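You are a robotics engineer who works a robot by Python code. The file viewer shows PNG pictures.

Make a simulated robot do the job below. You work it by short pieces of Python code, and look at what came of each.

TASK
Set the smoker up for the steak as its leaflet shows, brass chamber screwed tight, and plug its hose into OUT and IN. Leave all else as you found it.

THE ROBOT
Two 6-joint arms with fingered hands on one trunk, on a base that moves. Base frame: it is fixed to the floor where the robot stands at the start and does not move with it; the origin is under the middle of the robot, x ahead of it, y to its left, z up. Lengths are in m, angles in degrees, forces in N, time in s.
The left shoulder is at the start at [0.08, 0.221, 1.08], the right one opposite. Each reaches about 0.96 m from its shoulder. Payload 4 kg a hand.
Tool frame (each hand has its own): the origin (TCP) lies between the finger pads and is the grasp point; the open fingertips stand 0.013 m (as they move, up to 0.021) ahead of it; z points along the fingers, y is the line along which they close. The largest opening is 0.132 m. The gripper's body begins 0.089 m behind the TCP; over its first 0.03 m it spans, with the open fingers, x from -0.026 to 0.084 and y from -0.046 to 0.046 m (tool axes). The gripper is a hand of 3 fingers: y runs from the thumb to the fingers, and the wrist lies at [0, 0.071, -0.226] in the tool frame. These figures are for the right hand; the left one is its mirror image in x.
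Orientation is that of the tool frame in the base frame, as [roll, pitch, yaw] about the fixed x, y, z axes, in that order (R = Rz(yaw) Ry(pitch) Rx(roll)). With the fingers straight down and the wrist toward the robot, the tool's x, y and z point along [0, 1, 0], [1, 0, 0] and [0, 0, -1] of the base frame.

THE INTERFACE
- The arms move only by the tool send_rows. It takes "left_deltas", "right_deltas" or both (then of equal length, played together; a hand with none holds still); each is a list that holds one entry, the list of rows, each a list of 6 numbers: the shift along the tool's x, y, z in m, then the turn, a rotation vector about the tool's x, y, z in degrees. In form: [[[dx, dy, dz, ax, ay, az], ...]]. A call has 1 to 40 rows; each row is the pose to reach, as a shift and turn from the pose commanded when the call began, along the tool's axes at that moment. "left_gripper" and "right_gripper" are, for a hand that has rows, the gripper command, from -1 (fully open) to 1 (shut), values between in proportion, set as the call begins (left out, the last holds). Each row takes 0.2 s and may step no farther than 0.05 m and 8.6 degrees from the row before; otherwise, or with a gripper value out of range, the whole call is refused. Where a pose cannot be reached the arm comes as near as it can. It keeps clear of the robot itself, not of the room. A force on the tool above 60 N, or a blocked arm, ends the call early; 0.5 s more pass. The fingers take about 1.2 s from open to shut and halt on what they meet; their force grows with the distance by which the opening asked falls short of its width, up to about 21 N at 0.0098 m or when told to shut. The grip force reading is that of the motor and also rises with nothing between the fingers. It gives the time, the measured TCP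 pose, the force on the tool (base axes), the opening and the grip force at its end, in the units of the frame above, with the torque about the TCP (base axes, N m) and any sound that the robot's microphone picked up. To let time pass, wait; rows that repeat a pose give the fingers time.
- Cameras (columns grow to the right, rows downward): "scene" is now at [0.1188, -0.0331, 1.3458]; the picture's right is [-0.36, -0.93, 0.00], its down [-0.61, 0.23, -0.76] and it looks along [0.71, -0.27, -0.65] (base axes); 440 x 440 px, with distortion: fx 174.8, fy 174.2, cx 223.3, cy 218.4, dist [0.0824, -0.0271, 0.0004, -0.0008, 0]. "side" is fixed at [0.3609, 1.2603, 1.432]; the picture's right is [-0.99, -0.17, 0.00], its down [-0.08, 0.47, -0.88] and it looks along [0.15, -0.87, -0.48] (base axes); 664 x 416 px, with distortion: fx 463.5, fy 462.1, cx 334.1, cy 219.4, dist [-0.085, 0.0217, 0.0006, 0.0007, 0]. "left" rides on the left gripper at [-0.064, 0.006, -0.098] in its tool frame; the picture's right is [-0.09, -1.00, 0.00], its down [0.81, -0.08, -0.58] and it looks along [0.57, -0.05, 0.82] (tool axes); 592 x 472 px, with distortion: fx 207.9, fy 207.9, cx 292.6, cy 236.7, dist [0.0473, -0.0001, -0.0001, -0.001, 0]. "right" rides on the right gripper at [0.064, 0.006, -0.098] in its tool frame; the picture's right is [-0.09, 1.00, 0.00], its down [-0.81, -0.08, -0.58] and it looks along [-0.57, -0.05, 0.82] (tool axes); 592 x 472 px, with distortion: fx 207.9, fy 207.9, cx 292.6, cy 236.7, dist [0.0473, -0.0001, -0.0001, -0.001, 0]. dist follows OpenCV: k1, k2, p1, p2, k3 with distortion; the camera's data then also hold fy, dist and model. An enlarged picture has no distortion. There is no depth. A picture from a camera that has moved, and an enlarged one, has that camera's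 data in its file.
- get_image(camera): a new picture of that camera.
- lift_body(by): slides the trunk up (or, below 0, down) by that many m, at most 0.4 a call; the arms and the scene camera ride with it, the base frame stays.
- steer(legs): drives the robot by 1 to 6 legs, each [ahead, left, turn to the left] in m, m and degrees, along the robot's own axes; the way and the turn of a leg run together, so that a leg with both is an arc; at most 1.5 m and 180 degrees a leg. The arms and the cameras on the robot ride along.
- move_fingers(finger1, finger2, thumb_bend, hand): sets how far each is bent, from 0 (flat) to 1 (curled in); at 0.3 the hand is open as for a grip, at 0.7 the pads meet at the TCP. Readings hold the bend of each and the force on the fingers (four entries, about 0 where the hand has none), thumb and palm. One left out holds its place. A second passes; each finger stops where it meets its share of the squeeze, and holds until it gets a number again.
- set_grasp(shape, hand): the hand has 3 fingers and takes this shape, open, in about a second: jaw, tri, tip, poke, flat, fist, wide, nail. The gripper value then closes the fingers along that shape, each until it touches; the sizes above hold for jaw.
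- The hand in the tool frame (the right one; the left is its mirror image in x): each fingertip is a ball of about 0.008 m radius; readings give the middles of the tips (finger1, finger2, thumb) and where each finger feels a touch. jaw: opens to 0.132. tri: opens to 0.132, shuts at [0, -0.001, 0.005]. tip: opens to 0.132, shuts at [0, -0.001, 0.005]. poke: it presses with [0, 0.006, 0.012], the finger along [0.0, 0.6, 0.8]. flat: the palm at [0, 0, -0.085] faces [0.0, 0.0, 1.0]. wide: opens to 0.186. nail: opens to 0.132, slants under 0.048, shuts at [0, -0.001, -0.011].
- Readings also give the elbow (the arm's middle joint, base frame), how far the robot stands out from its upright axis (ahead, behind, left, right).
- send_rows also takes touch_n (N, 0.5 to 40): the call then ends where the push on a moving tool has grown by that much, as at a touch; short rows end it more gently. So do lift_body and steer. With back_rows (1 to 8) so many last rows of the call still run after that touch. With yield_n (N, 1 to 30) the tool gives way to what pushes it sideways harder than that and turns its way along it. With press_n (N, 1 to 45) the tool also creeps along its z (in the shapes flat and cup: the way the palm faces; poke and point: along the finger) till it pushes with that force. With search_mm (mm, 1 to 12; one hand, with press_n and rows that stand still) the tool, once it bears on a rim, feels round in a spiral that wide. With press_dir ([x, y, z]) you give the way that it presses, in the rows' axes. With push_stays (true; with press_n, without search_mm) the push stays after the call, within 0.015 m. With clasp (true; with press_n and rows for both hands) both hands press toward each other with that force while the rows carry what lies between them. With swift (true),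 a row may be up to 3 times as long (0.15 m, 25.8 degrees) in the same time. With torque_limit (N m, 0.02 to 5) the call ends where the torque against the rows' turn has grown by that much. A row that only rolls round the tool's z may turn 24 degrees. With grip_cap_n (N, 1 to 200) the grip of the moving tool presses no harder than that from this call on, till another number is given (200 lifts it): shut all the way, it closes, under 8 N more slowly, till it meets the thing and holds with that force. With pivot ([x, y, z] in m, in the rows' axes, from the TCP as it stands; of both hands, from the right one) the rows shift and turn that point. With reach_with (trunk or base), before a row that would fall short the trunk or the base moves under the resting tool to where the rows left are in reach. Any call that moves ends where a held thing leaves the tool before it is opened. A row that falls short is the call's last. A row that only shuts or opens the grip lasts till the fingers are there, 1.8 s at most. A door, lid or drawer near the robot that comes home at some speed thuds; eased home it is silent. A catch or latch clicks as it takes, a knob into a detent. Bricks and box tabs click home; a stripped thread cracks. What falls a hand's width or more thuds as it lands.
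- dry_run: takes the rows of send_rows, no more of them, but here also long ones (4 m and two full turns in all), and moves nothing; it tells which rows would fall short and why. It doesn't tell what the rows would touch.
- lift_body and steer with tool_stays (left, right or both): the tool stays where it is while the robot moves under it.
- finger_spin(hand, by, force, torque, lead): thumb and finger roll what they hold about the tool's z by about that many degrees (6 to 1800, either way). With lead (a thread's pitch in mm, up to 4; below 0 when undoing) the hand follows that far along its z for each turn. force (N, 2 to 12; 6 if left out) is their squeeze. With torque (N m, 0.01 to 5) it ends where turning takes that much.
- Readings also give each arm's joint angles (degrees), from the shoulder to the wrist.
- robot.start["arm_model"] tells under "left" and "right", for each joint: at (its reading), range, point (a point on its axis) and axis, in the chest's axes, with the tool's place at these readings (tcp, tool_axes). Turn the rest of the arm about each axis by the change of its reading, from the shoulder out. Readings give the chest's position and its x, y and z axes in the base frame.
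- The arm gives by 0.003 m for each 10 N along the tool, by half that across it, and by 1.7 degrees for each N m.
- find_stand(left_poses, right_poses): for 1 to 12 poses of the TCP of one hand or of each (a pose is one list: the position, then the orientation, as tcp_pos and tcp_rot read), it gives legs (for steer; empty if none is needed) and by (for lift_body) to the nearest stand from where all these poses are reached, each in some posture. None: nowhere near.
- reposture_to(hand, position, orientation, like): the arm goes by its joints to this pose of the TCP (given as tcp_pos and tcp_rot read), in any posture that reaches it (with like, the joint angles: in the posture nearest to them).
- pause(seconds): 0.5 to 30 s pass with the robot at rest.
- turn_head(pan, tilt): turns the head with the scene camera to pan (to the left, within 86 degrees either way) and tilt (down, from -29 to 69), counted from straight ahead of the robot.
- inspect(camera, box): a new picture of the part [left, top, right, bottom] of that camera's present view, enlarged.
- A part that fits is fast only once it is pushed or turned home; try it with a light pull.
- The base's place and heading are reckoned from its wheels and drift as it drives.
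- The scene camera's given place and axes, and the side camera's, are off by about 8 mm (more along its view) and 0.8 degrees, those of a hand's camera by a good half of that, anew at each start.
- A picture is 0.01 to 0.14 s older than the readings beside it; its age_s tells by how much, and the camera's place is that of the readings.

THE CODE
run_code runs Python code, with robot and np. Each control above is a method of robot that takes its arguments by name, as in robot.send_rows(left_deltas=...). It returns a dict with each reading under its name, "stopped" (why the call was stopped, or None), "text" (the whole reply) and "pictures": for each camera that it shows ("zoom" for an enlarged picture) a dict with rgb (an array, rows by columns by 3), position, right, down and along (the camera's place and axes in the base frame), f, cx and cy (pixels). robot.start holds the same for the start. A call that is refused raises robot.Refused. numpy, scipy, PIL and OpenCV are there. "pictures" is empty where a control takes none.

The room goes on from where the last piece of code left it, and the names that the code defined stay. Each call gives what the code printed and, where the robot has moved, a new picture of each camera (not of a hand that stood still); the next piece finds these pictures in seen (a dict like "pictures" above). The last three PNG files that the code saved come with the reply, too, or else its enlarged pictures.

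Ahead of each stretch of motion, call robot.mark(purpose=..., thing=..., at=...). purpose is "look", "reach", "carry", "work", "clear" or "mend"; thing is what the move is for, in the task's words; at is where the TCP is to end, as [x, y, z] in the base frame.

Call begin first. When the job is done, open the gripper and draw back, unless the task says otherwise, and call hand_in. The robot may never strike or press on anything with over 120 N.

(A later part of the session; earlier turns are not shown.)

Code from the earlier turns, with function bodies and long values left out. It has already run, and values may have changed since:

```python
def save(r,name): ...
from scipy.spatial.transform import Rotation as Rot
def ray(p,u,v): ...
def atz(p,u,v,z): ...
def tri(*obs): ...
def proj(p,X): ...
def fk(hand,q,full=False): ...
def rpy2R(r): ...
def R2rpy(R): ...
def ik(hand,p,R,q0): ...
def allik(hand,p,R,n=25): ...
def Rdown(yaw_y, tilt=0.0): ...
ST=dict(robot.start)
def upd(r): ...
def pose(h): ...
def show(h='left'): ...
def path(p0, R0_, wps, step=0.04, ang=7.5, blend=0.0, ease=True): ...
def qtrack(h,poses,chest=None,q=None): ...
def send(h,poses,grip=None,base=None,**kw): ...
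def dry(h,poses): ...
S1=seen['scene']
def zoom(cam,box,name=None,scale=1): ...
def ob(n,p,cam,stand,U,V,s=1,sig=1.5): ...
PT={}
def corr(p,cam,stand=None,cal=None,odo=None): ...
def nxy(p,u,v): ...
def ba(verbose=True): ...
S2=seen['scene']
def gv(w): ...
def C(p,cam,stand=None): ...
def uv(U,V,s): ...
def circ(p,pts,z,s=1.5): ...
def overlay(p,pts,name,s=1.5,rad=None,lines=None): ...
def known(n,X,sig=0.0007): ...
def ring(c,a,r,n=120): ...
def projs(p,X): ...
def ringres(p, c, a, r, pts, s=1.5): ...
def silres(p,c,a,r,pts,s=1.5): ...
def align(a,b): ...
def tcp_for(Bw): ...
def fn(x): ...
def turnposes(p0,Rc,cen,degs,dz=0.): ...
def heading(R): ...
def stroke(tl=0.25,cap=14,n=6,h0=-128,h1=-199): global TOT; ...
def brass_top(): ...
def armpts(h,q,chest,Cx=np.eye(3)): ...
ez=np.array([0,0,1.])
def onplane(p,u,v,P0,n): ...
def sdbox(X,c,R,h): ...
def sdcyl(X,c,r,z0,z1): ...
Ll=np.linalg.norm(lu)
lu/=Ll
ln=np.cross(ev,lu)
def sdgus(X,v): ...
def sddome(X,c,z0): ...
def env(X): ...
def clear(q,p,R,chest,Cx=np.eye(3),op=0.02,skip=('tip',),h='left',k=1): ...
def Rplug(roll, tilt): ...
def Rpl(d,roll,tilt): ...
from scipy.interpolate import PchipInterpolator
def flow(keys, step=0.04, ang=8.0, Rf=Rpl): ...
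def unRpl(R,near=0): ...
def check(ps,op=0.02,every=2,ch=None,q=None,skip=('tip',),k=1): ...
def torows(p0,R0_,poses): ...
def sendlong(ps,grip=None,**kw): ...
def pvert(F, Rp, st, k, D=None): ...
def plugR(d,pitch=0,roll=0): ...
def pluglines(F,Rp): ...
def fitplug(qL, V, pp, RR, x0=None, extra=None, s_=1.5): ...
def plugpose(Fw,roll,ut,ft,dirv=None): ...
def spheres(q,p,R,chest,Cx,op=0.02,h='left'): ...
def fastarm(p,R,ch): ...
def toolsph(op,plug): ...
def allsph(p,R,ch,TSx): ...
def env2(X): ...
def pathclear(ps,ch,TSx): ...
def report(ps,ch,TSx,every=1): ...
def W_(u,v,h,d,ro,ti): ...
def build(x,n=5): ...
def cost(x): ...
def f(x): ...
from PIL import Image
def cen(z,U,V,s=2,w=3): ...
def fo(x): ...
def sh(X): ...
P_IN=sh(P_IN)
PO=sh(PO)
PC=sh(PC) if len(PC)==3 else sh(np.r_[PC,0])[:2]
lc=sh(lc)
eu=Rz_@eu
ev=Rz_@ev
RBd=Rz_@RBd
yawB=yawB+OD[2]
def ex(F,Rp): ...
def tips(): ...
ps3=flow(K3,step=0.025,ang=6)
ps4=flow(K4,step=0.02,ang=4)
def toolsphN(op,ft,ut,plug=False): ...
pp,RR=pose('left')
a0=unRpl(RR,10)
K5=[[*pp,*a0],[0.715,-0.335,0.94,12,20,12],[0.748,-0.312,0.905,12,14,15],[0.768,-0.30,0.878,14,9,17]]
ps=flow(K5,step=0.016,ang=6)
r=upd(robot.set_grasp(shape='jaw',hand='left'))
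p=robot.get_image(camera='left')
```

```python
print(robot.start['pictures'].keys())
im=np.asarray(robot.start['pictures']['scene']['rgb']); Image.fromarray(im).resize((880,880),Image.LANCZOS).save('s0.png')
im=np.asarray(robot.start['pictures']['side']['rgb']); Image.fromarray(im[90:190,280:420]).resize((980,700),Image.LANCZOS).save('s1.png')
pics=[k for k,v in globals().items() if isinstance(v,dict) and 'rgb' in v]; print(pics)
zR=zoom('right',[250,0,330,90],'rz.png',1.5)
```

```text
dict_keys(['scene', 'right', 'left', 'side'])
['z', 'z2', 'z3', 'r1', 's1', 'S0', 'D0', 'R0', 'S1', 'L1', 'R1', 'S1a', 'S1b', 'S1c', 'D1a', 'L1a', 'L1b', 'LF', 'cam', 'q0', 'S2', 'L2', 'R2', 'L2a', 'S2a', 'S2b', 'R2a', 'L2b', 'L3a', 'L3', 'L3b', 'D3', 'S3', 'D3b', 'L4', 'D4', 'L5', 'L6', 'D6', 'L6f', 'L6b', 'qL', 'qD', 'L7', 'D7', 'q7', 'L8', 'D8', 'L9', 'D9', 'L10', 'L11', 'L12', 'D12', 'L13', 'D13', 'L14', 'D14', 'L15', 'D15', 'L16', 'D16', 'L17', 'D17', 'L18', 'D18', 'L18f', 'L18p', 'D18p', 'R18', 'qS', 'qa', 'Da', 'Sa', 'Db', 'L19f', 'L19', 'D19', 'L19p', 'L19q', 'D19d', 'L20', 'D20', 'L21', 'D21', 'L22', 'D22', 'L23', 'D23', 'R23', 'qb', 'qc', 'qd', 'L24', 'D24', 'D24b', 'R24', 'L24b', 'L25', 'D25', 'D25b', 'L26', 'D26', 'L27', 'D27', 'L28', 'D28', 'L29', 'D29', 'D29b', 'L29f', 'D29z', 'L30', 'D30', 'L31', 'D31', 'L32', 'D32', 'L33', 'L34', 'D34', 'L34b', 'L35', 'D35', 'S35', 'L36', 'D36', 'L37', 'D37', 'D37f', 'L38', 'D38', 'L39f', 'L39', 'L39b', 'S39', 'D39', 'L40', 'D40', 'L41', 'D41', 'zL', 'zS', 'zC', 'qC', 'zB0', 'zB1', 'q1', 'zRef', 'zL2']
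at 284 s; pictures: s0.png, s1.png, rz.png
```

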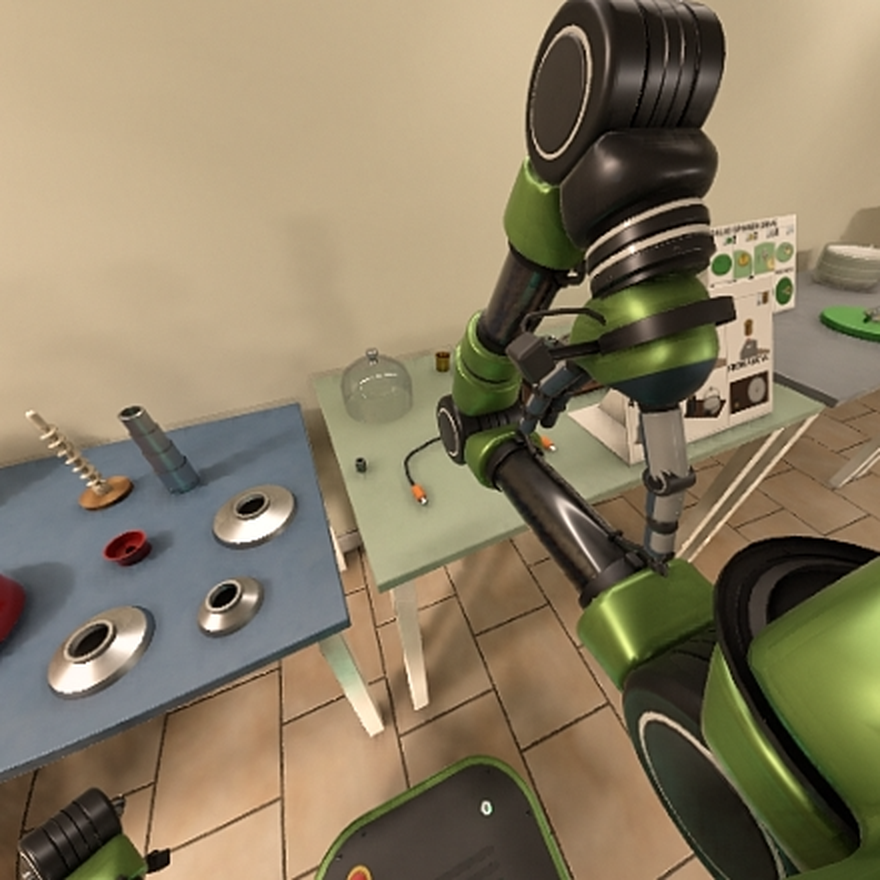

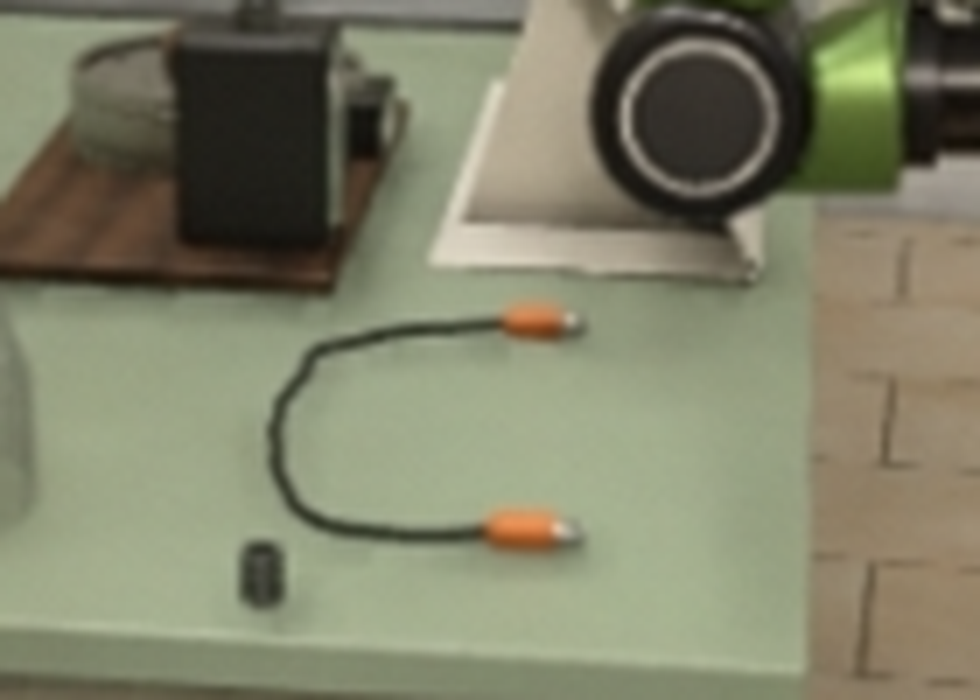

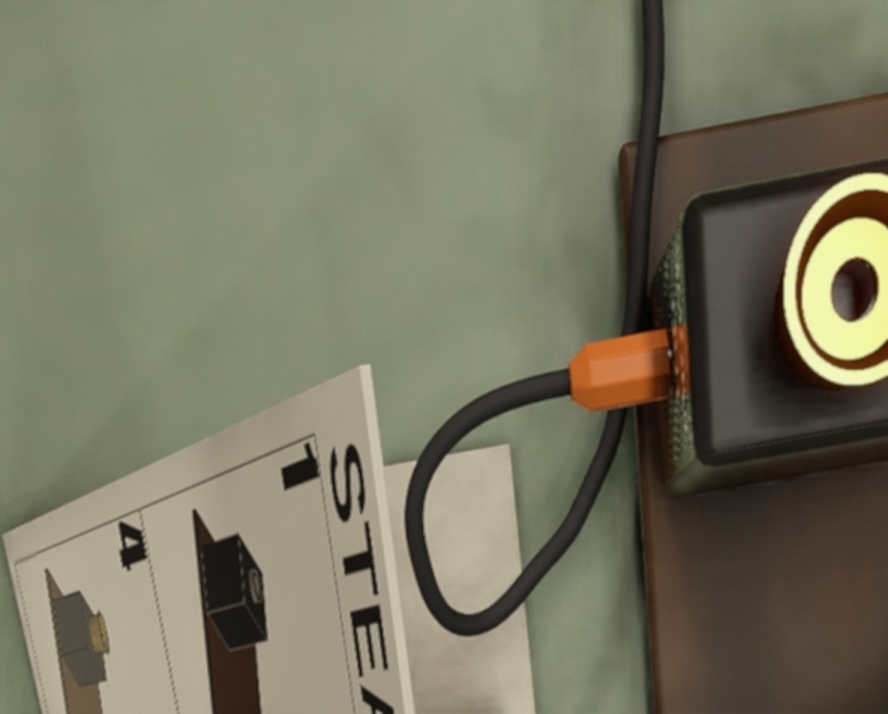

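```python
ims=[]
for nm in ('S1','S2','R1','R2','S0','D0'):
    a=np.asarray(globals()[nm]['rgb']).astype('uint8'); ims.append(Image.fromarray(a).resize((440,400)))
M_=Image.new('RGB',(1320,800))
for i,a in enumerate(ims): M_.paste(a,((i%3)*440,(i//3)*400))
M_.save('m.png')
qs0=C(robot.start['pictures']['side'],'side',0)
pts=[(503,324),(440,329),(380,337),(320,352),(298,380),(280,410),(274,445),(280,480),(298,510),(330,527),(380,535),(440,536),(487,531)]
Hs=np.array([atz(qs0,280+(U+.5)/7-.5,90+(V+.5)/7-.5,0.845) for U,V in pts]); print(Hs.round(3)); print(np.linalg.norm(np.diff(Hs,axis=0),axis=1).sum())
```

```text
[[ 0.574 -0.446  0.845]
 [ 0.607 -0.431  0.845]
 [ 0.637 -0.411  0.845]
 [ 0.665 -0.38   0.845]
 [ 0.668 -0.334  0.845]
 [ 0.669 -0.287  0.845]
 [ 0.662 -0.237  0.845]
 [ 0.65  -0.19   0.845]
 [ 0.634 -0.153  0.845]
 [ 0.615 -0.135  0.845]
 [ 0.59  -0.13   0.845]
 [ 0.563 -0.134  0.845]
 [ 0.542 -0.144  0.845]]
0.4491854888984767
at 284 s; pictures: m.png
```

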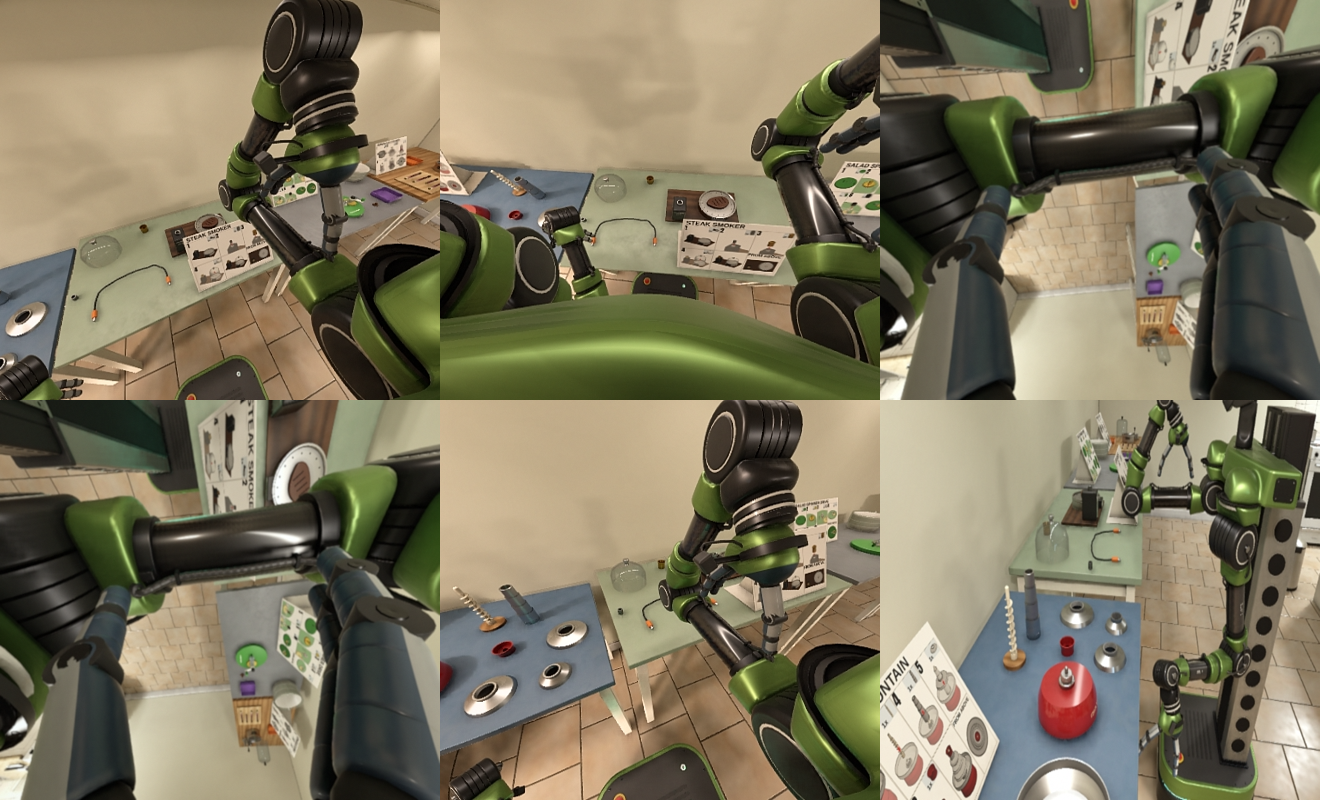

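```python
a=np.asarray(S1['rgb']).astype('uint8'); Image.fromarray(a[275:365,80:190]).resize((990,810),Image.BICUBIC).save('a.png')
a=np.asarray(S2['rgb']).astype('uint8'); Image.fromarray(a[225:285,140:230]).resize((990,660),Image.BICUBIC).save('b.png')
_=zoom('scene',[270,300,345,340],'c.png',2.2)
```

```text
at 284 s; pictures: a.png, b.png, c.png
```

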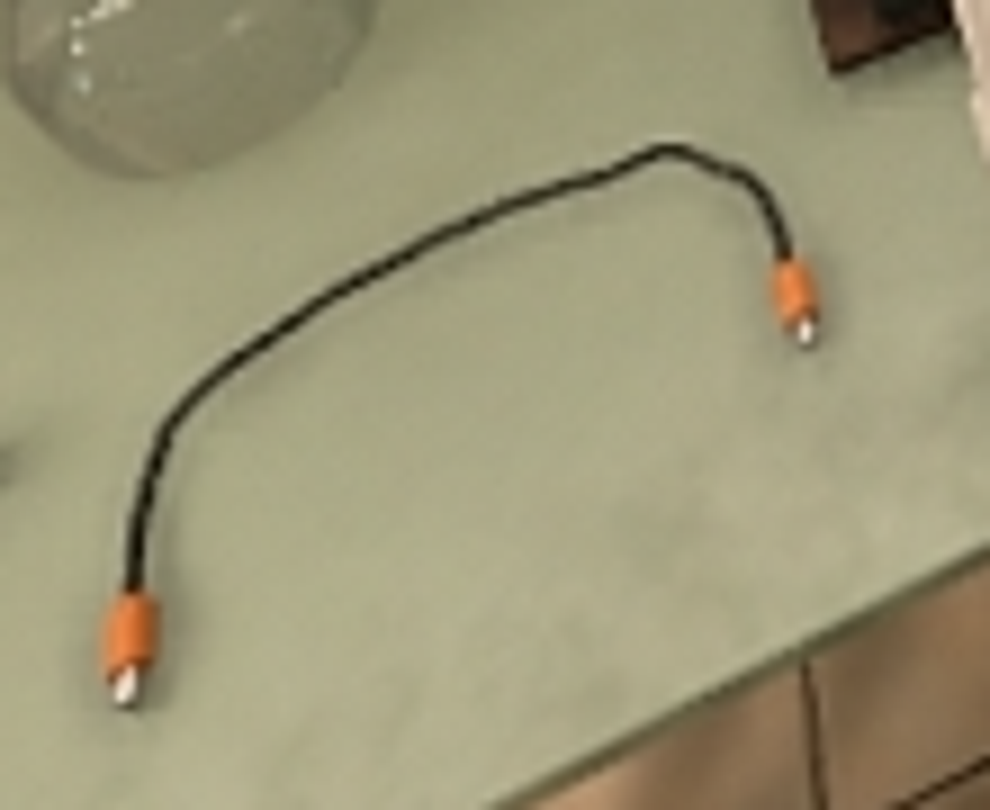

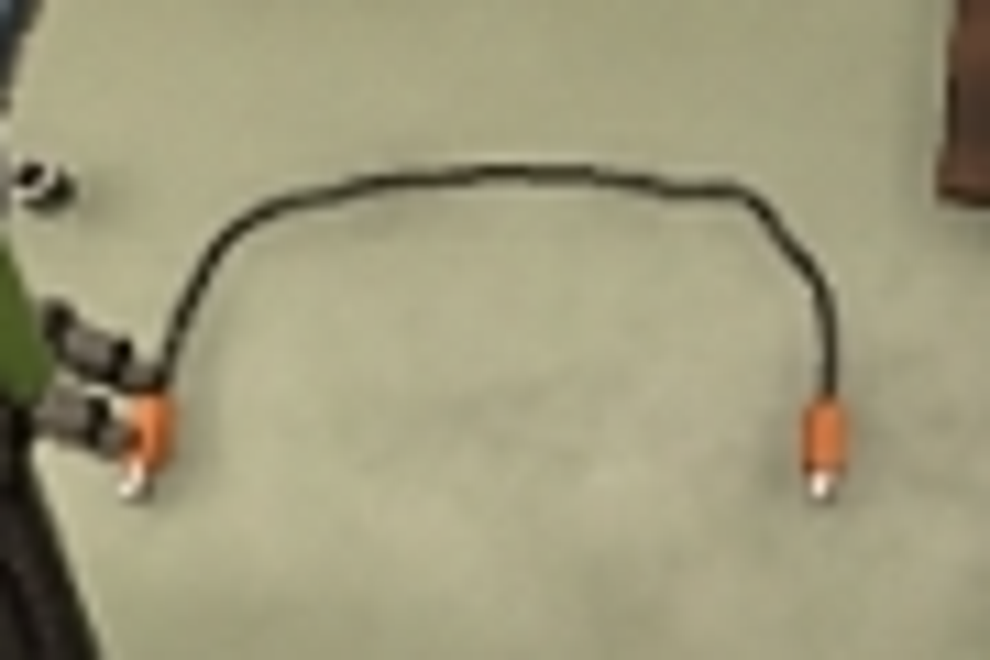

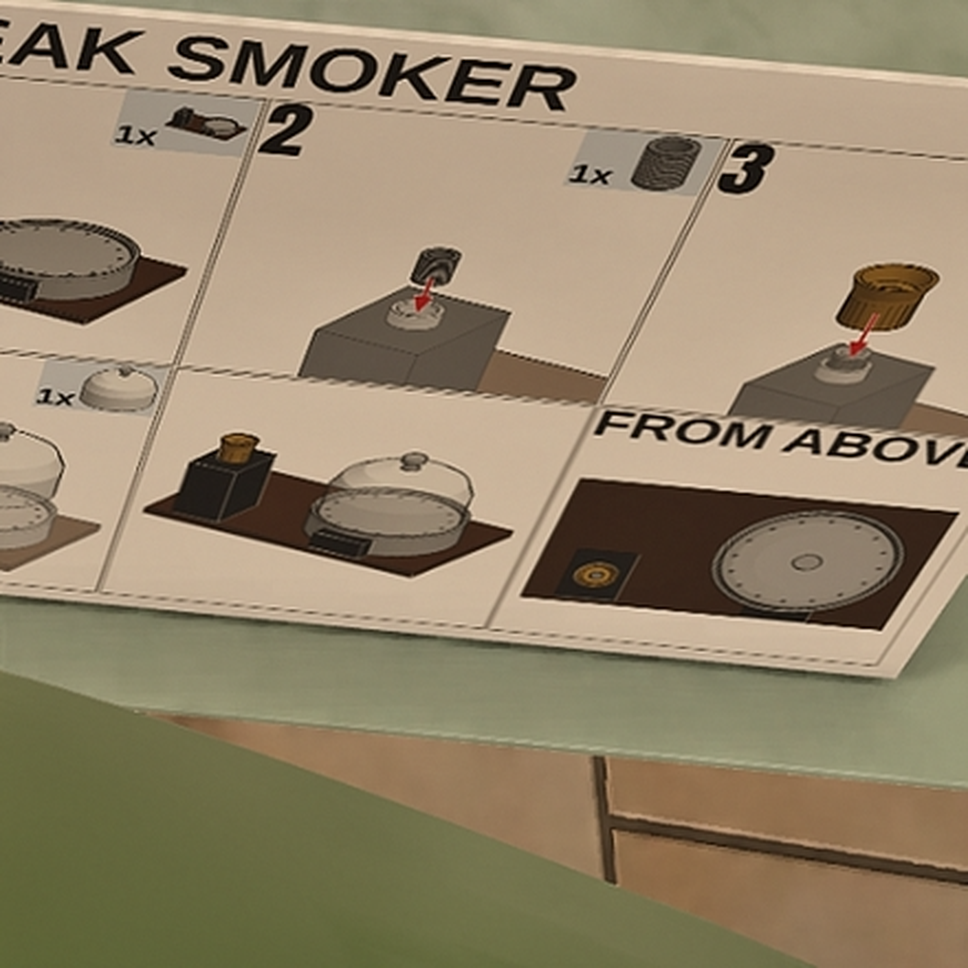

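```python
from scipy.interpolate import CubicSpline
qs2=C(S2,'scene',1)
pts=[(828,400),(829,340),(820,285),(785,238),(748,194),(680,188),(610,178),(530,173),(450,179),(380,184),(320,196),(265,212),(222,245),(190,305),(165,370),(158,393)]
Hs=np.array([atz(qs2,140+(U+.5)/11-.5,225+(V+.5)/11-.5,0.846) for U,V in pts])
sL=np.r_[0,np.cumsum(np.linalg.norm(np.diff(Hs,axis=0),axis=1))]; print(sL[-1],Hs[[0,-1]])
NS=22; cs=PchipInterpolator(sL,Hs); nodes=cs(np.linspace(0,sL[-1],NS+1)); dd=np.diff(nodes,axis=0); LS=np.linalg.norm(dd,axis=1).mean(); hd=np.unwrap(np.arctan2(dd[:,1],dd[:,0]))
tB=atz(qs2,140+822.5/11-.5,225+495.5/11-.5,0.849); tA=atz(qs2,140+133.5/11-.5,225+495.5/11-.5,0.849)
hB=np.arctan2(*(Hs[0]-tB)[[1,0]]); hA=np.arctan2(*(tA-Hs[-1])[[1,0]]); hs=np.unwrap(np.r_[hB,hd,hA]); KAP=np.diff(hs); print(np.degrees(KAP).round(0),np.degrees(KAP.sum()),LS)
def expm(v): return Rot.from_rotvec(v).as_matrix()
def sdenv(X):
    bc=(PT['boardBL']+PT['boardFR'])/2; bc[2]=0.848
    return np.minimum.reduce([X[:,2]-0.840,sdbox(X,lc,np.c_[ln,ev,lu],np.array([0.003,0.21,Ll/2])),sdgus(X,0),sdgus(X,-0.252),
      sdbox(X,bc,RBd,np.array([0.109,0.189,0.008])),sdcyl(X,PC,0.095,0.85,0.908),sdcyl(X,PC,0.084,0.85,0.98),sdbox(X,P_IN+eu*0.016,RBd,np.array([0.015,0.035,0.021])),
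      sdbox(X,np.r_[PT['neck'][:2],0.919],RBd,np.array([0.045,0.032,0.063])),sdcyl(X,PT['neck'],0.022,0.98,1.028)])
class Rod:
    # root frame at the tail of the first plug, x along the hose; last link is the other plug
    def __init__(s,kap,EI=0.003,GJ=0.0023,w=0.6,wp=0.12):
        s.kap=np.array(kap); s.n=len(kap); s.Q=np.array([expm([0,0,k]) for k in kap]); s.Q0=s.Q.copy(); s.k=np.array([GJ,EI,EI])/LS
        s.L=np.r_[np.full(s.n-1,LS),0.047]; s.w=w; s.wp=wp
        s.li=np.r_[np.repeat(np.arange(s.n-1),4),[s.n-1]*5]; s.lt=np.r_[np.tile((np.arange(4)+.5)/4*LS,s.n-1),[0.003,0.011,0.019,0.026,0.042]]
        s.r=np.r_[np.full(4*(s.n-1),0.004),[0.006,0.0085,0.0085,0.0085,0.0046]]; s.m=np.r_[np.full(4*(s.n-1),w*LS/4),[wp/5]*5]
        s.s=s.li*LS+s.lt; s.mask=(s.li[:,None]>=np.arange(s.n)[None,:]); s.pair=np.triu(np.abs(s.s[:,None]-s.s[None,:])>0.04)
    def fk(s,Q,p0,R0):
        R=np.empty((s.n,3,3)); P=np.empty((s.n+1,3)); P[0]=p0; A=R0
        for i in range(s.n): A=A@Q[i]; R[i]=A; P[i+1]=P[i]+A[:,0]*s.L[i]
        return P,R,P[s.li]+R[s.li,:,0]*s.lt[:,None]
    def terms(s,Q,p0,R0,end,Xp,vis,obst,jac=True):
        P,R,X=s.fk(Q,p0,R0); q=Rot.from_matrix(np.einsum('nji,njk->nik',s.Q0,Q)).as_rotvec()
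        def sd(Y):
            d=sdenv(Y)
            for c,ax,hl,r_ in obst:
                t=np.clip((Y-c)@ax,-hl,hl); d=np.minimum(d,np.where(s.s>0.035,np.linalg.norm(Y-c-t[:,None]*ax,axis=1)-r_,9))
            return d
        d0=sd(X); pen=np.maximum(0,s.r-d0); kc=1500.
        if end is not None: pen[s.li==s.n-1]=0
        DD=X[:,None]-X[None]; dn=np.linalg.norm(DD,axis=2); pp_=np.where(s.pair,np.maximum(0,s.r[:,None]+s.r[None]-dn),0)
        E=0.5*(s.k*q*q).sum()+s.m@X[:,2]+0.5*kc*(pen@pen)+0.5*kc*(pp_**2).sum()+0.5*(vis[:,None]*(X-Xp)**2).sum()
        if end is not None:
            ep=P[-2]-end[0]; er=Rot.from_matrix(R[-1]@end[1].T).as_rotvec(); E+=0.5*5000*ep@ep+0.5*10*er@er
        if not jac: return E
        arm=X[:,None,:]-P[None,:-1,:]; J=np.cross(R.transpose(0,2,1)[None],arm[:,:,None,:])*s.mask[:,:,None,None]; J=J.reshape(len(X),-1,3)
        g=(s.k*q).ravel()+s.m@J[:,:,2]+np.einsum('pdk,pk->d',J,vis[:,None]*(X-Xp)); Jf=(J*np.sqrt(vis)[:,None,None]).transpose(1,0,2).reshape(3*s.n,-1)
        H=np.diag(np.tile(s.k,s.n))+Jf@Jf.T
        act=pen>0; s.Fc=np.zeros((len(X),3))
        if act.any():
            nrm=np.stack([(sd(X+e*1e-5)-d0)/1e-5 for e in np.eye(3)],1)[act]; Jn=np.einsum('pdk,pk->pd',J[act],nrm); g-=kc*pen[act]@Jn; H+=kc*Jn.T@Jn; s.Fc[act]=kc*pen[act,None]*nrm
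        ii,jj=np.nonzero(pp_)
        if len(ii):
            Jn=np.einsum('pdk,pk->pd',J[ii]-J[jj],DD[ii,jj]/dn[ii,jj,None]); g-=kc*pp_[ii,jj]@Jn; H+=kc*Jn.T@Jn
        if end is not None:
            Jr=R.transpose(0,2,1).reshape(-1,3); Jp=np.cross(R.transpose(0,2,1),(P[-2]-P[:-1])[:,None,:]).reshape(-1,3)
            g+=5000*Jp@ep+10*Jr@er; H+=5000*Jp@Jp.T+10*Jr@Jr.T; s.Fe=5000*ep; s.Me=10*er
        s.P,s.R,s.X,s.q,s.act=P,R,X,q,act
        return E,g,H
    def solve(s,p0,R0,end=None,obst=(),it=25,drag=3.,air=0.15):
        Xp=s.X.copy() if hasattr(s,'X') else s.fk(s.Q,p0,R0)[2]; vis=np.where(s.act,drag,air) if hasattr(s,'act') else np.full(len(Xp),air)
        for _ in range(it):
            E,g,H=s.terms(s.Q,p0,R0,end,Xp,vis,obst); d=-np.linalg.solve(H,g); a=1.
            for _ in range(12):
                Qn=s.Q@expm((a*d).reshape(-1,3))
                if np.abs(s.fk(Qn,p0,R0)[2]-s.X).max()<0.004 and s.terms(Qn,p0,R0,end,Xp,vis,obst,False)<E: break
                a*=0.5
            else: break
            s.Q=Qn
            if -g@d<1e-8: break
        s.terms(s.Q,p0,R0,end,Xp,vis,obst); s.M0=s.R[0]@(s.k*s.q[0]); s.E=0.5*(s.k*s.q**2).sum()
def Rz(d): return expm([0,0,np.radians(d)])
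def Rx(d): return expm([np.radians(d),0,0])
def plot(rods,name):
    im=Image.new('RGB',(1300,800),'white'); from PIL import ImageDraw; D=ImageDraw.Draw(im)
    top=lambda p:(float((-0.0-p[1])*900),float((1.0-p[0])*900)); sid=lambda p:(float(900+(0.85-p[0])*900),float(100+(1.15-p[2])*900)); fr=lambda p:(float(-p[1]*900),float(560+(1.08-p[2])*900))
    def ln_(Ps,c,w=1):
        for f in (top,sid,fr): D.line([f(p) for p in Ps],fill=c,width=w)
    ln_([PT[k] for k in ('boardFL','boardBL','boardBR','boardFR','boardFL')],'brown'); ln_([PT[k] for k in ('standBL','leafBL','leafBR','standBR','standBL')],'gray'); ln_([PT['leafBL'],PT['leafTL'],PT['leafTL']-ev*0.42],'gray')
    ln_([PT['wedgeBL']-eu*0.18,PT['wedgeBL'],PT['wedgeBL']-eu*0.075+ez*0.19],'gray',2); n_=np.r_[PT['neck'][:2],0.982]
    ln_([n_+eu*a+ev*b-ez*c for a,b,c in ((-.045,-.032,.126),(-.045,-.032,0),(.045,-.032,0),(.045,.032,0),(-.045,.032,0),(-.045,-.032,0),(-.045,.032,0),(-.045,.032,.126))],'black'); ln_([P_IN+ev*.035,P_IN-ev*.035],'black',3)
    cols=['red','orange','green','blue','purple','black','cyan','magenta']
    for i,P in enumerate(rods): ln_(P[:-1],cols[i%8],2); ln_(P[-2:],cols[i%8],6)
    im.save(name)
# B carried into OUT as it was: from the start U, turned clockwise
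import time,copy; t0=time.time()
rod=Rod(KAP); pB=PO-eu*0.0345; yB=np.degrees(yawB)
keys=np.array([[*Hs[0][:2],0.85,np.degrees(hB)],[0.57,-0.44,0.90,-40],[0.57,-0.47,0.93,-110],[0.60,-0.52,0.93,-170],[*pB,yB-180]])
f=PchipInterpolator(np.arange(len(keys)),keys); out=[]
for i,t in enumerate(np.linspace(0,len(keys)-1,70)):
    v=f(t); rod.solve(v[:3],Rz(v[3]),it=12)
    if i%14==0: out.append(rod.P.copy())
for _ in range(10): rod.solve(pB,Rz(yB-180),it=10)
out.append(rod.P.copy()); print(time.time()-t0,rod.M0,rod.E); plot(out,'p.png')
```

```text
0.44077308690517736 [[ 0.57432118 -0.43086457  0.846     ]
 [ 0.54345954 -0.1300349   0.846     ]]
[ 1.  6. 12. 22. -5. 29. 22. -3. -1.  4.  2.  6.  3. -2.  4.  6.  3. 19. 27. 13.  4.  4.  6.] 181.65015538958633 0.020034504166027263
6.7863569259643555 [0.01324988 0.00458647 0.01377137] 0.05659485596256968
at 284 s; pictures: p.png
```

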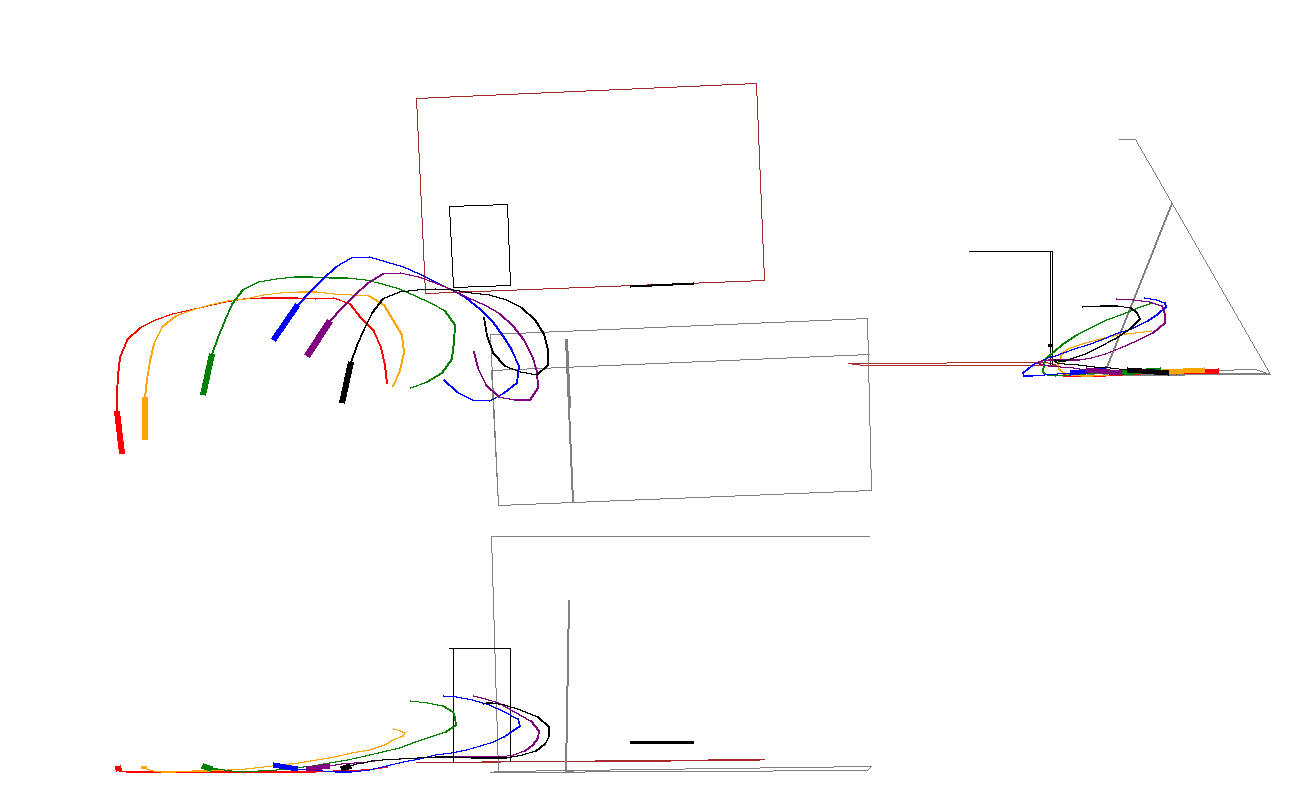

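```python
rodN=copy.deepcopy(rod); RB=Rz(yB-180); obB=[(PO-eu*0.018,eu,0.012,0.009)]
def endof(p,R,Roff): return p+R@np.array([-0.017,0,0.005]), R@Roff
def sim(rod,ps,Roff,root=False,sub=4,every=3,lab=''):
    outs=[]; prev=None; log=[]
    for i,(p,R) in enumerate(ps):
        seq=[(p,R)] if prev is None else [(prev[0]+(p-prev[0])*t,prev[1]@expm(Rot.from_matrix(prev[1].T@R).as_rotvec()*t)) for t in np.arange(1,sub+1)/sub]
        for p_,R_ in seq:
            e=endof(p_,R_,Roff)
            if root: rod.solve(e[0],e[1],it=10); M=rod.M0; F=rod.Fc.sum(0)-[0,0,rod.m.sum()]
            else: rod.solve(pB,RB,end=e,obst=obB,it=10); M=rod.Me; F=rod.Fe
        Mt=R.T@(M+np.cross(e[0]-p,F)); prev=(p,R); log.append(Mt)
        if i%every==0 or i==len(ps)-1: print(lab,i,p.round(3),'M(roll,pitch,yaw)',(Mt*1000).round(0),'F',F.round(2),'E',round(rod.E,3),'end',rod.P[-1].round(2) if root else ''); outs.append(rod.P.copy())
    return outs,np.array(log)
# flipped state: the U turned down and round to the left about the OUT axis
rf=Rod(KAP); Ro=np.diag([1.,-1,-1])
rf.Q=rf.Q0.copy()
for j in range(0,4): rf.Q[j]=Rx(-45)@rf.Q0[j]
P,R,X=rf.fk(rf.Q,pB,RB); print(P[[4,8,12,22]].round(2))
for _ in range(40): rf.solve(pB,RB,obst=obB,it=10,drag=0.5)
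print(rf.P[-2:].round(3),Rot.from_matrix(rf.R[-1]).as_euler('xyz',degrees=True).round(0),rf.E)
plot([rf.P,rodN.P],'p.png')
```

```text
[[ 0.57 -0.53  0.91]
 [ 0.53 -0.47  0.9 ]
 [ 0.51 -0.39  0.89]
 [ 0.58 -0.24  0.91]]
[[ 0.394 -0.376  0.848]
 [ 0.423 -0.339  0.851]] [-176.   -4.   52.] 0.04195886637076292
at 284 s; pictures: p.png
```

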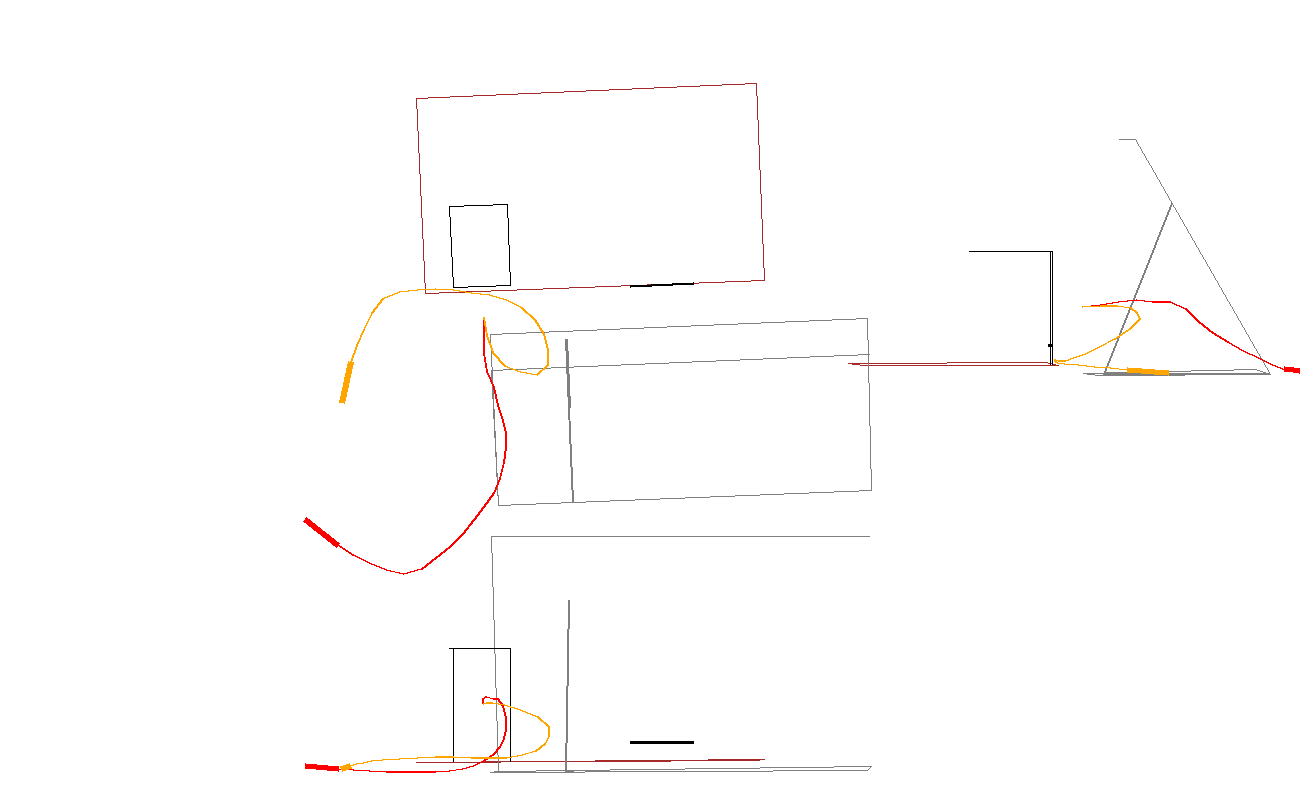

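```python
rf=copy.deepcopy(rodN); p_s=rf.P[-2].copy(); R_s=rf.R[-1].copy()
def slerp(Ra,Rb,t): return Ra@expm(Rot.from_matrix(Ra.T@Rb).as_rotvec()*t)
p1=np.array([0.545,-0.26,0.855]); R1_=Rz(135)
for t in np.linspace(0,1,30): rf.solve(pB,RB,end=(p_s+(p1-p_s)*t,slerp(R_s,R1_,t)),obst=obB,it=10)
p2=np.array([0.727,-0.295,0.85])
for t in np.linspace(0,1,40): rf.solve(pB,RB,end=(p1+(p2-p1)*t+ez*0.07*np.sin(np.pi*t),Rz(-30*t)@expm([0,np.pi*t,0])@R1_),obst=obB,it=10)
print(rf.Me,rf.Fe,rf.E); rodF=copy.deepcopy(rf); RF=rf.R[-1].copy()
Rg=Rpl(14.5,2,0); route=[(np.array([0.744,-0.2905,0.855]),Rg)]+ps3+ps4+[plugpose(P_IN-eu*g,23,np.array([1.,0,-0.09]),np.array([0.016,0,0.004])) for g in (0.025,0.016,0.008,0.002)]
o,lgD=sim(rf,route,Rg.T@RF,every=3,lab='direct')
plot([o[i] for i in (0,3,4,6,8,10,len(o)-1)],'p.png')
```

```text
[ 0.00013162 -0.00216462 -0.01198196] [-0.17161369 -0.06502123 -0.18120942] 0.06822319254720331
direct 0 [ 0.744 -0.29   0.855] M(roll,pitch,yaw) [-0.  4. 13.] F [-0.13 -0.04 -0.19] E 0.068 end 
direct 3 [ 0.726 -0.313  0.932] M(roll,pitch,yaw) [13. 29. 19.] F [-0.1   0.01 -0.44] E 0.079 end 
direct 6 [ 0.692 -0.355  0.978] M(roll,pitch,yaw) [25. 38. 30.] F [ 0.01  0.04 -0.57] E 0.097 end 
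direct 9 [ 0.662 -0.413  1.006] M(roll,pitch,yaw) [30. 33. 45.] F [ 0.1   0.19 -0.59] E 0.119 end 
direct 12 [ 0.644 -0.467  1.019] M(roll,pitch,yaw) [31. 20. 52.] F [-0.09  0.33 -0.56] E 0.134 end 
direct 15 [ 0.649 -0.514  1.033] M(roll,pitch,yaw) [32. 10. 53.] F [-0.21  0.38 -0.53] E 0.152 end 
direct 18 [ 0.657 -0.572  1.036] M(roll,pitch,yaw) [33.  5. 54.] F [-0.25  0.51 -0.52] E 0.175 end 
direct 21 [ 0.669 -0.629  1.026] M(roll,pitch,yaw) [35. -2. 45.] F [-0.32  0.48 -0.37] E 0.197 end 
direct 24 [ 0.662 -0.666  0.984] M(roll,pitch,yaw) [ 35. -12.  44.] F [-0.35  0.63 -0.15] E 0.205 end 
direct 27 [ 0.634 -0.69   0.939] M(roll,pitch,yaw) [ 32. -49.  81.] F [0.58 1.09 0.2 ] E 0.233 end 
direct 30 [ 0.618 -0.715  0.902] M(roll,pitch,yaw) [ 27. -79. 100.] F [1.01 1.11 0.24] E 0.301 end 
direct 33 [ 0.628 -0.726  0.891] M(roll,pitch,yaw) [  4. -65.  82.] F [0.57 0.39 0.05] E 0.293 end 
direct 36 [ 0.66  -0.735  0.882] M(roll,pitch,yaw) [ -5. -64.  77.] F [0.49 0.37 0.09] E 0.294 end 
direct 37 [ 0.666 -0.735  0.882] M(roll,pitch,yaw) [ -5. -63.  75.] F [0.47 0.35 0.08] E 0.291 end
at 284 s; pictures: p.png
```

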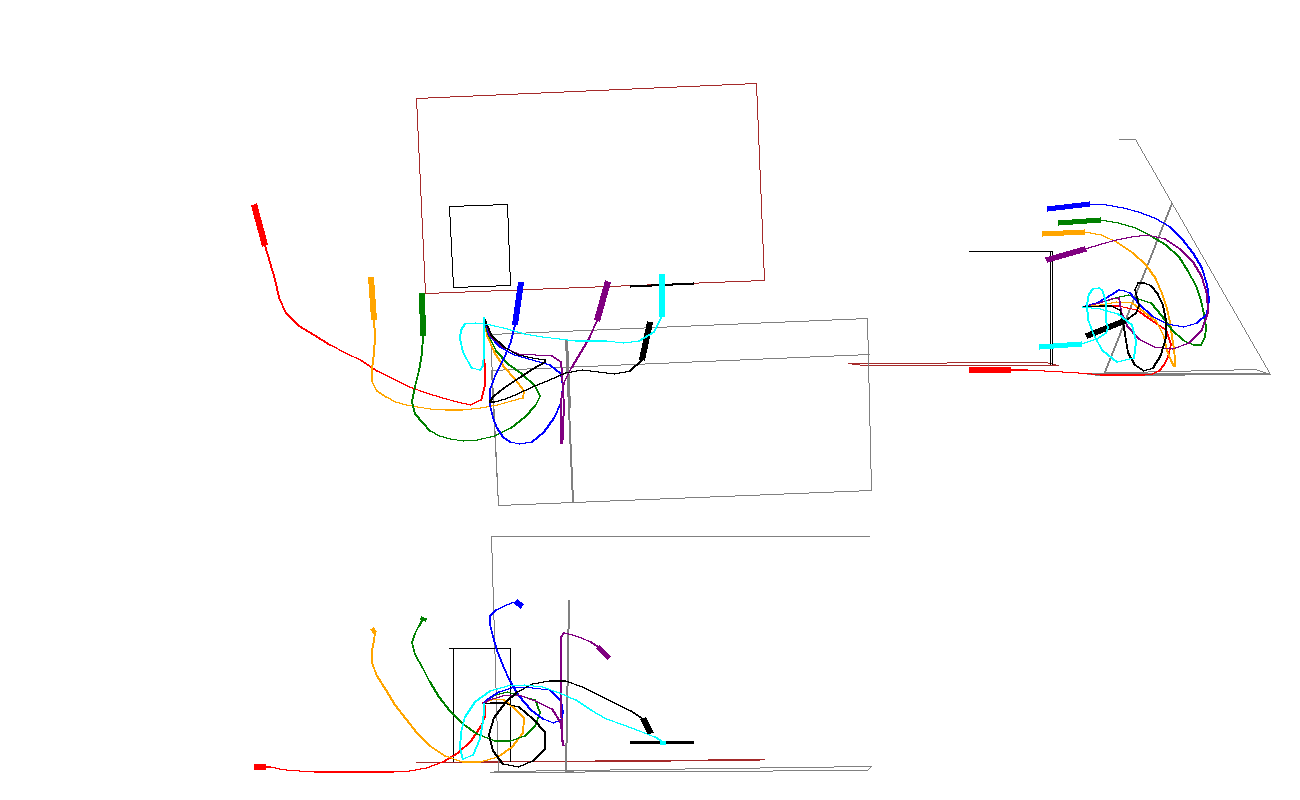

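```python
rw=Rod(-KAP[::-1]); Rg=Rpl(0,2,0); p0_=np.array([0.70,-0.39,0.855])
Roff=Rg.T@Rz(180); e=endof(p0_,Rg,Roff)
for _ in range(5): rw.solve(e[0],e[1])
ps3w=flow([[*p0_,0,2,0],[0.695,-0.39,0.90,0,8,0],[0.67,-0.41,0.97,3,26,3],W_(-0.028,0.27,0.142,4,38,5)],step=0.02,ang=6)
routeW=[(p0_,Rg)]+ps3w+ps4+route[-4:]
o,lgW=sim(rw,routeW,Roff,root=True,every=3,lab='W')
for _ in range(15): rw.solve(rw.P[0].copy(),endof(*routeW[-1],Roff)[1])
o.append(rw.P.copy()); print(rw.P[-2:].round(3))
plot([o[i] for i in (0,3,5,7,9,len(o)-2,len(o)-1)],'p2.png')
```

```text
W 0 [ 0.7   -0.39   0.855] M(roll,pitch,yaw) [-1.  6.  0.] F [ 0.    0.   -0.08] E 0.0 end [ 0.73 -0.09  0.85]
W 3 [ 0.695 -0.39   0.901] M(roll,pitch,yaw) [-4. 12.  3.] F [ 0.    0.   -0.13] E 0.001 end [ 0.73 -0.09  0.85]
W 6 [ 0.678 -0.402  0.952] M(roll,pitch,yaw) [-3. 13. 10.] F [ 0.    0.   -0.15] E 0.002 end [ 0.73 -0.11  0.85]
W 9 [ 0.658 -0.43   0.995] M(roll,pitch,yaw) [-2. 11. 15.] F [ 0.    0.   -0.17] E 0.002 end [ 0.72 -0.15  0.85]
W 12 [ 0.644 -0.467  1.019] M(roll,pitch,yaw) [-2. 10. 15.] F [ 0.    0.   -0.18] E 0.002 end [ 0.71 -0.2   0.85]
W 15 [ 0.649 -0.514  1.033] M(roll,pitch,yaw) [-2. 10. 15.] F [ 0.    0.   -0.19] E 0.002 end [ 0.7  -0.24  0.85]
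W 18 [ 0.657 -0.572  1.036] M(roll,pitch,yaw) [-2. 11. 14.] F [ 0.   0.  -0.2] E 0.002 end [ 0.7  -0.29  0.85]
W 21 [ 0.669 -0.629  1.026] M(roll,pitch,yaw) [-2. 12. 11.] F [ 0.    0.   -0.19] E 0.002 end [ 0.7  -0.34  0.85]
W 24 [ 0.662 -0.666  0.984] M(roll,pitch,yaw) [-3. 12.  7.] F [ 0.    0.   -0.16] E 0.002 end [ 0.72 -0.38  0.85]
W 27 [ 0.634 -0.69   0.939] M(roll,pitch,yaw) [  5. -40.  21.] F [0.67 0.2  0.12] E 0.013 end [ 0.75 -0.39  0.85]
W 30 [ 0.618 -0.715  0.902] M(roll,pitch,yaw) [ 17. -40.  -9.] F [ 0.59 -0.47  0.04] E 0.024 end [ 0.78 -0.44  0.84]
W 33 [ 0.628 -0.726  0.891] M(roll,pitch,yaw) [ 18. -39.  17.] F [ 0.64 -0.16  0.06] E 0.025 end [ 0.83 -0.46  0.85]
W 36 [ 0.66  -0.735  0.882] M(roll,pitch,yaw) [  9. -13.   8.] F [ 0.49 -0.36  0.17] E 0.015 end [ 0.84 -0.46  0.85]
W 37 [ 0.666 -0.735  0.882] M(roll,pitch,yaw) [ 8. -8. 10.] F [ 0.46 -0.32  0.03] E 0.013 end [ 0.84 -0.46  0.85]
[[ 0.795 -0.452  0.849]
 [ 0.841 -0.462  0.848]]
at 284 s; pictures: p2.png
```

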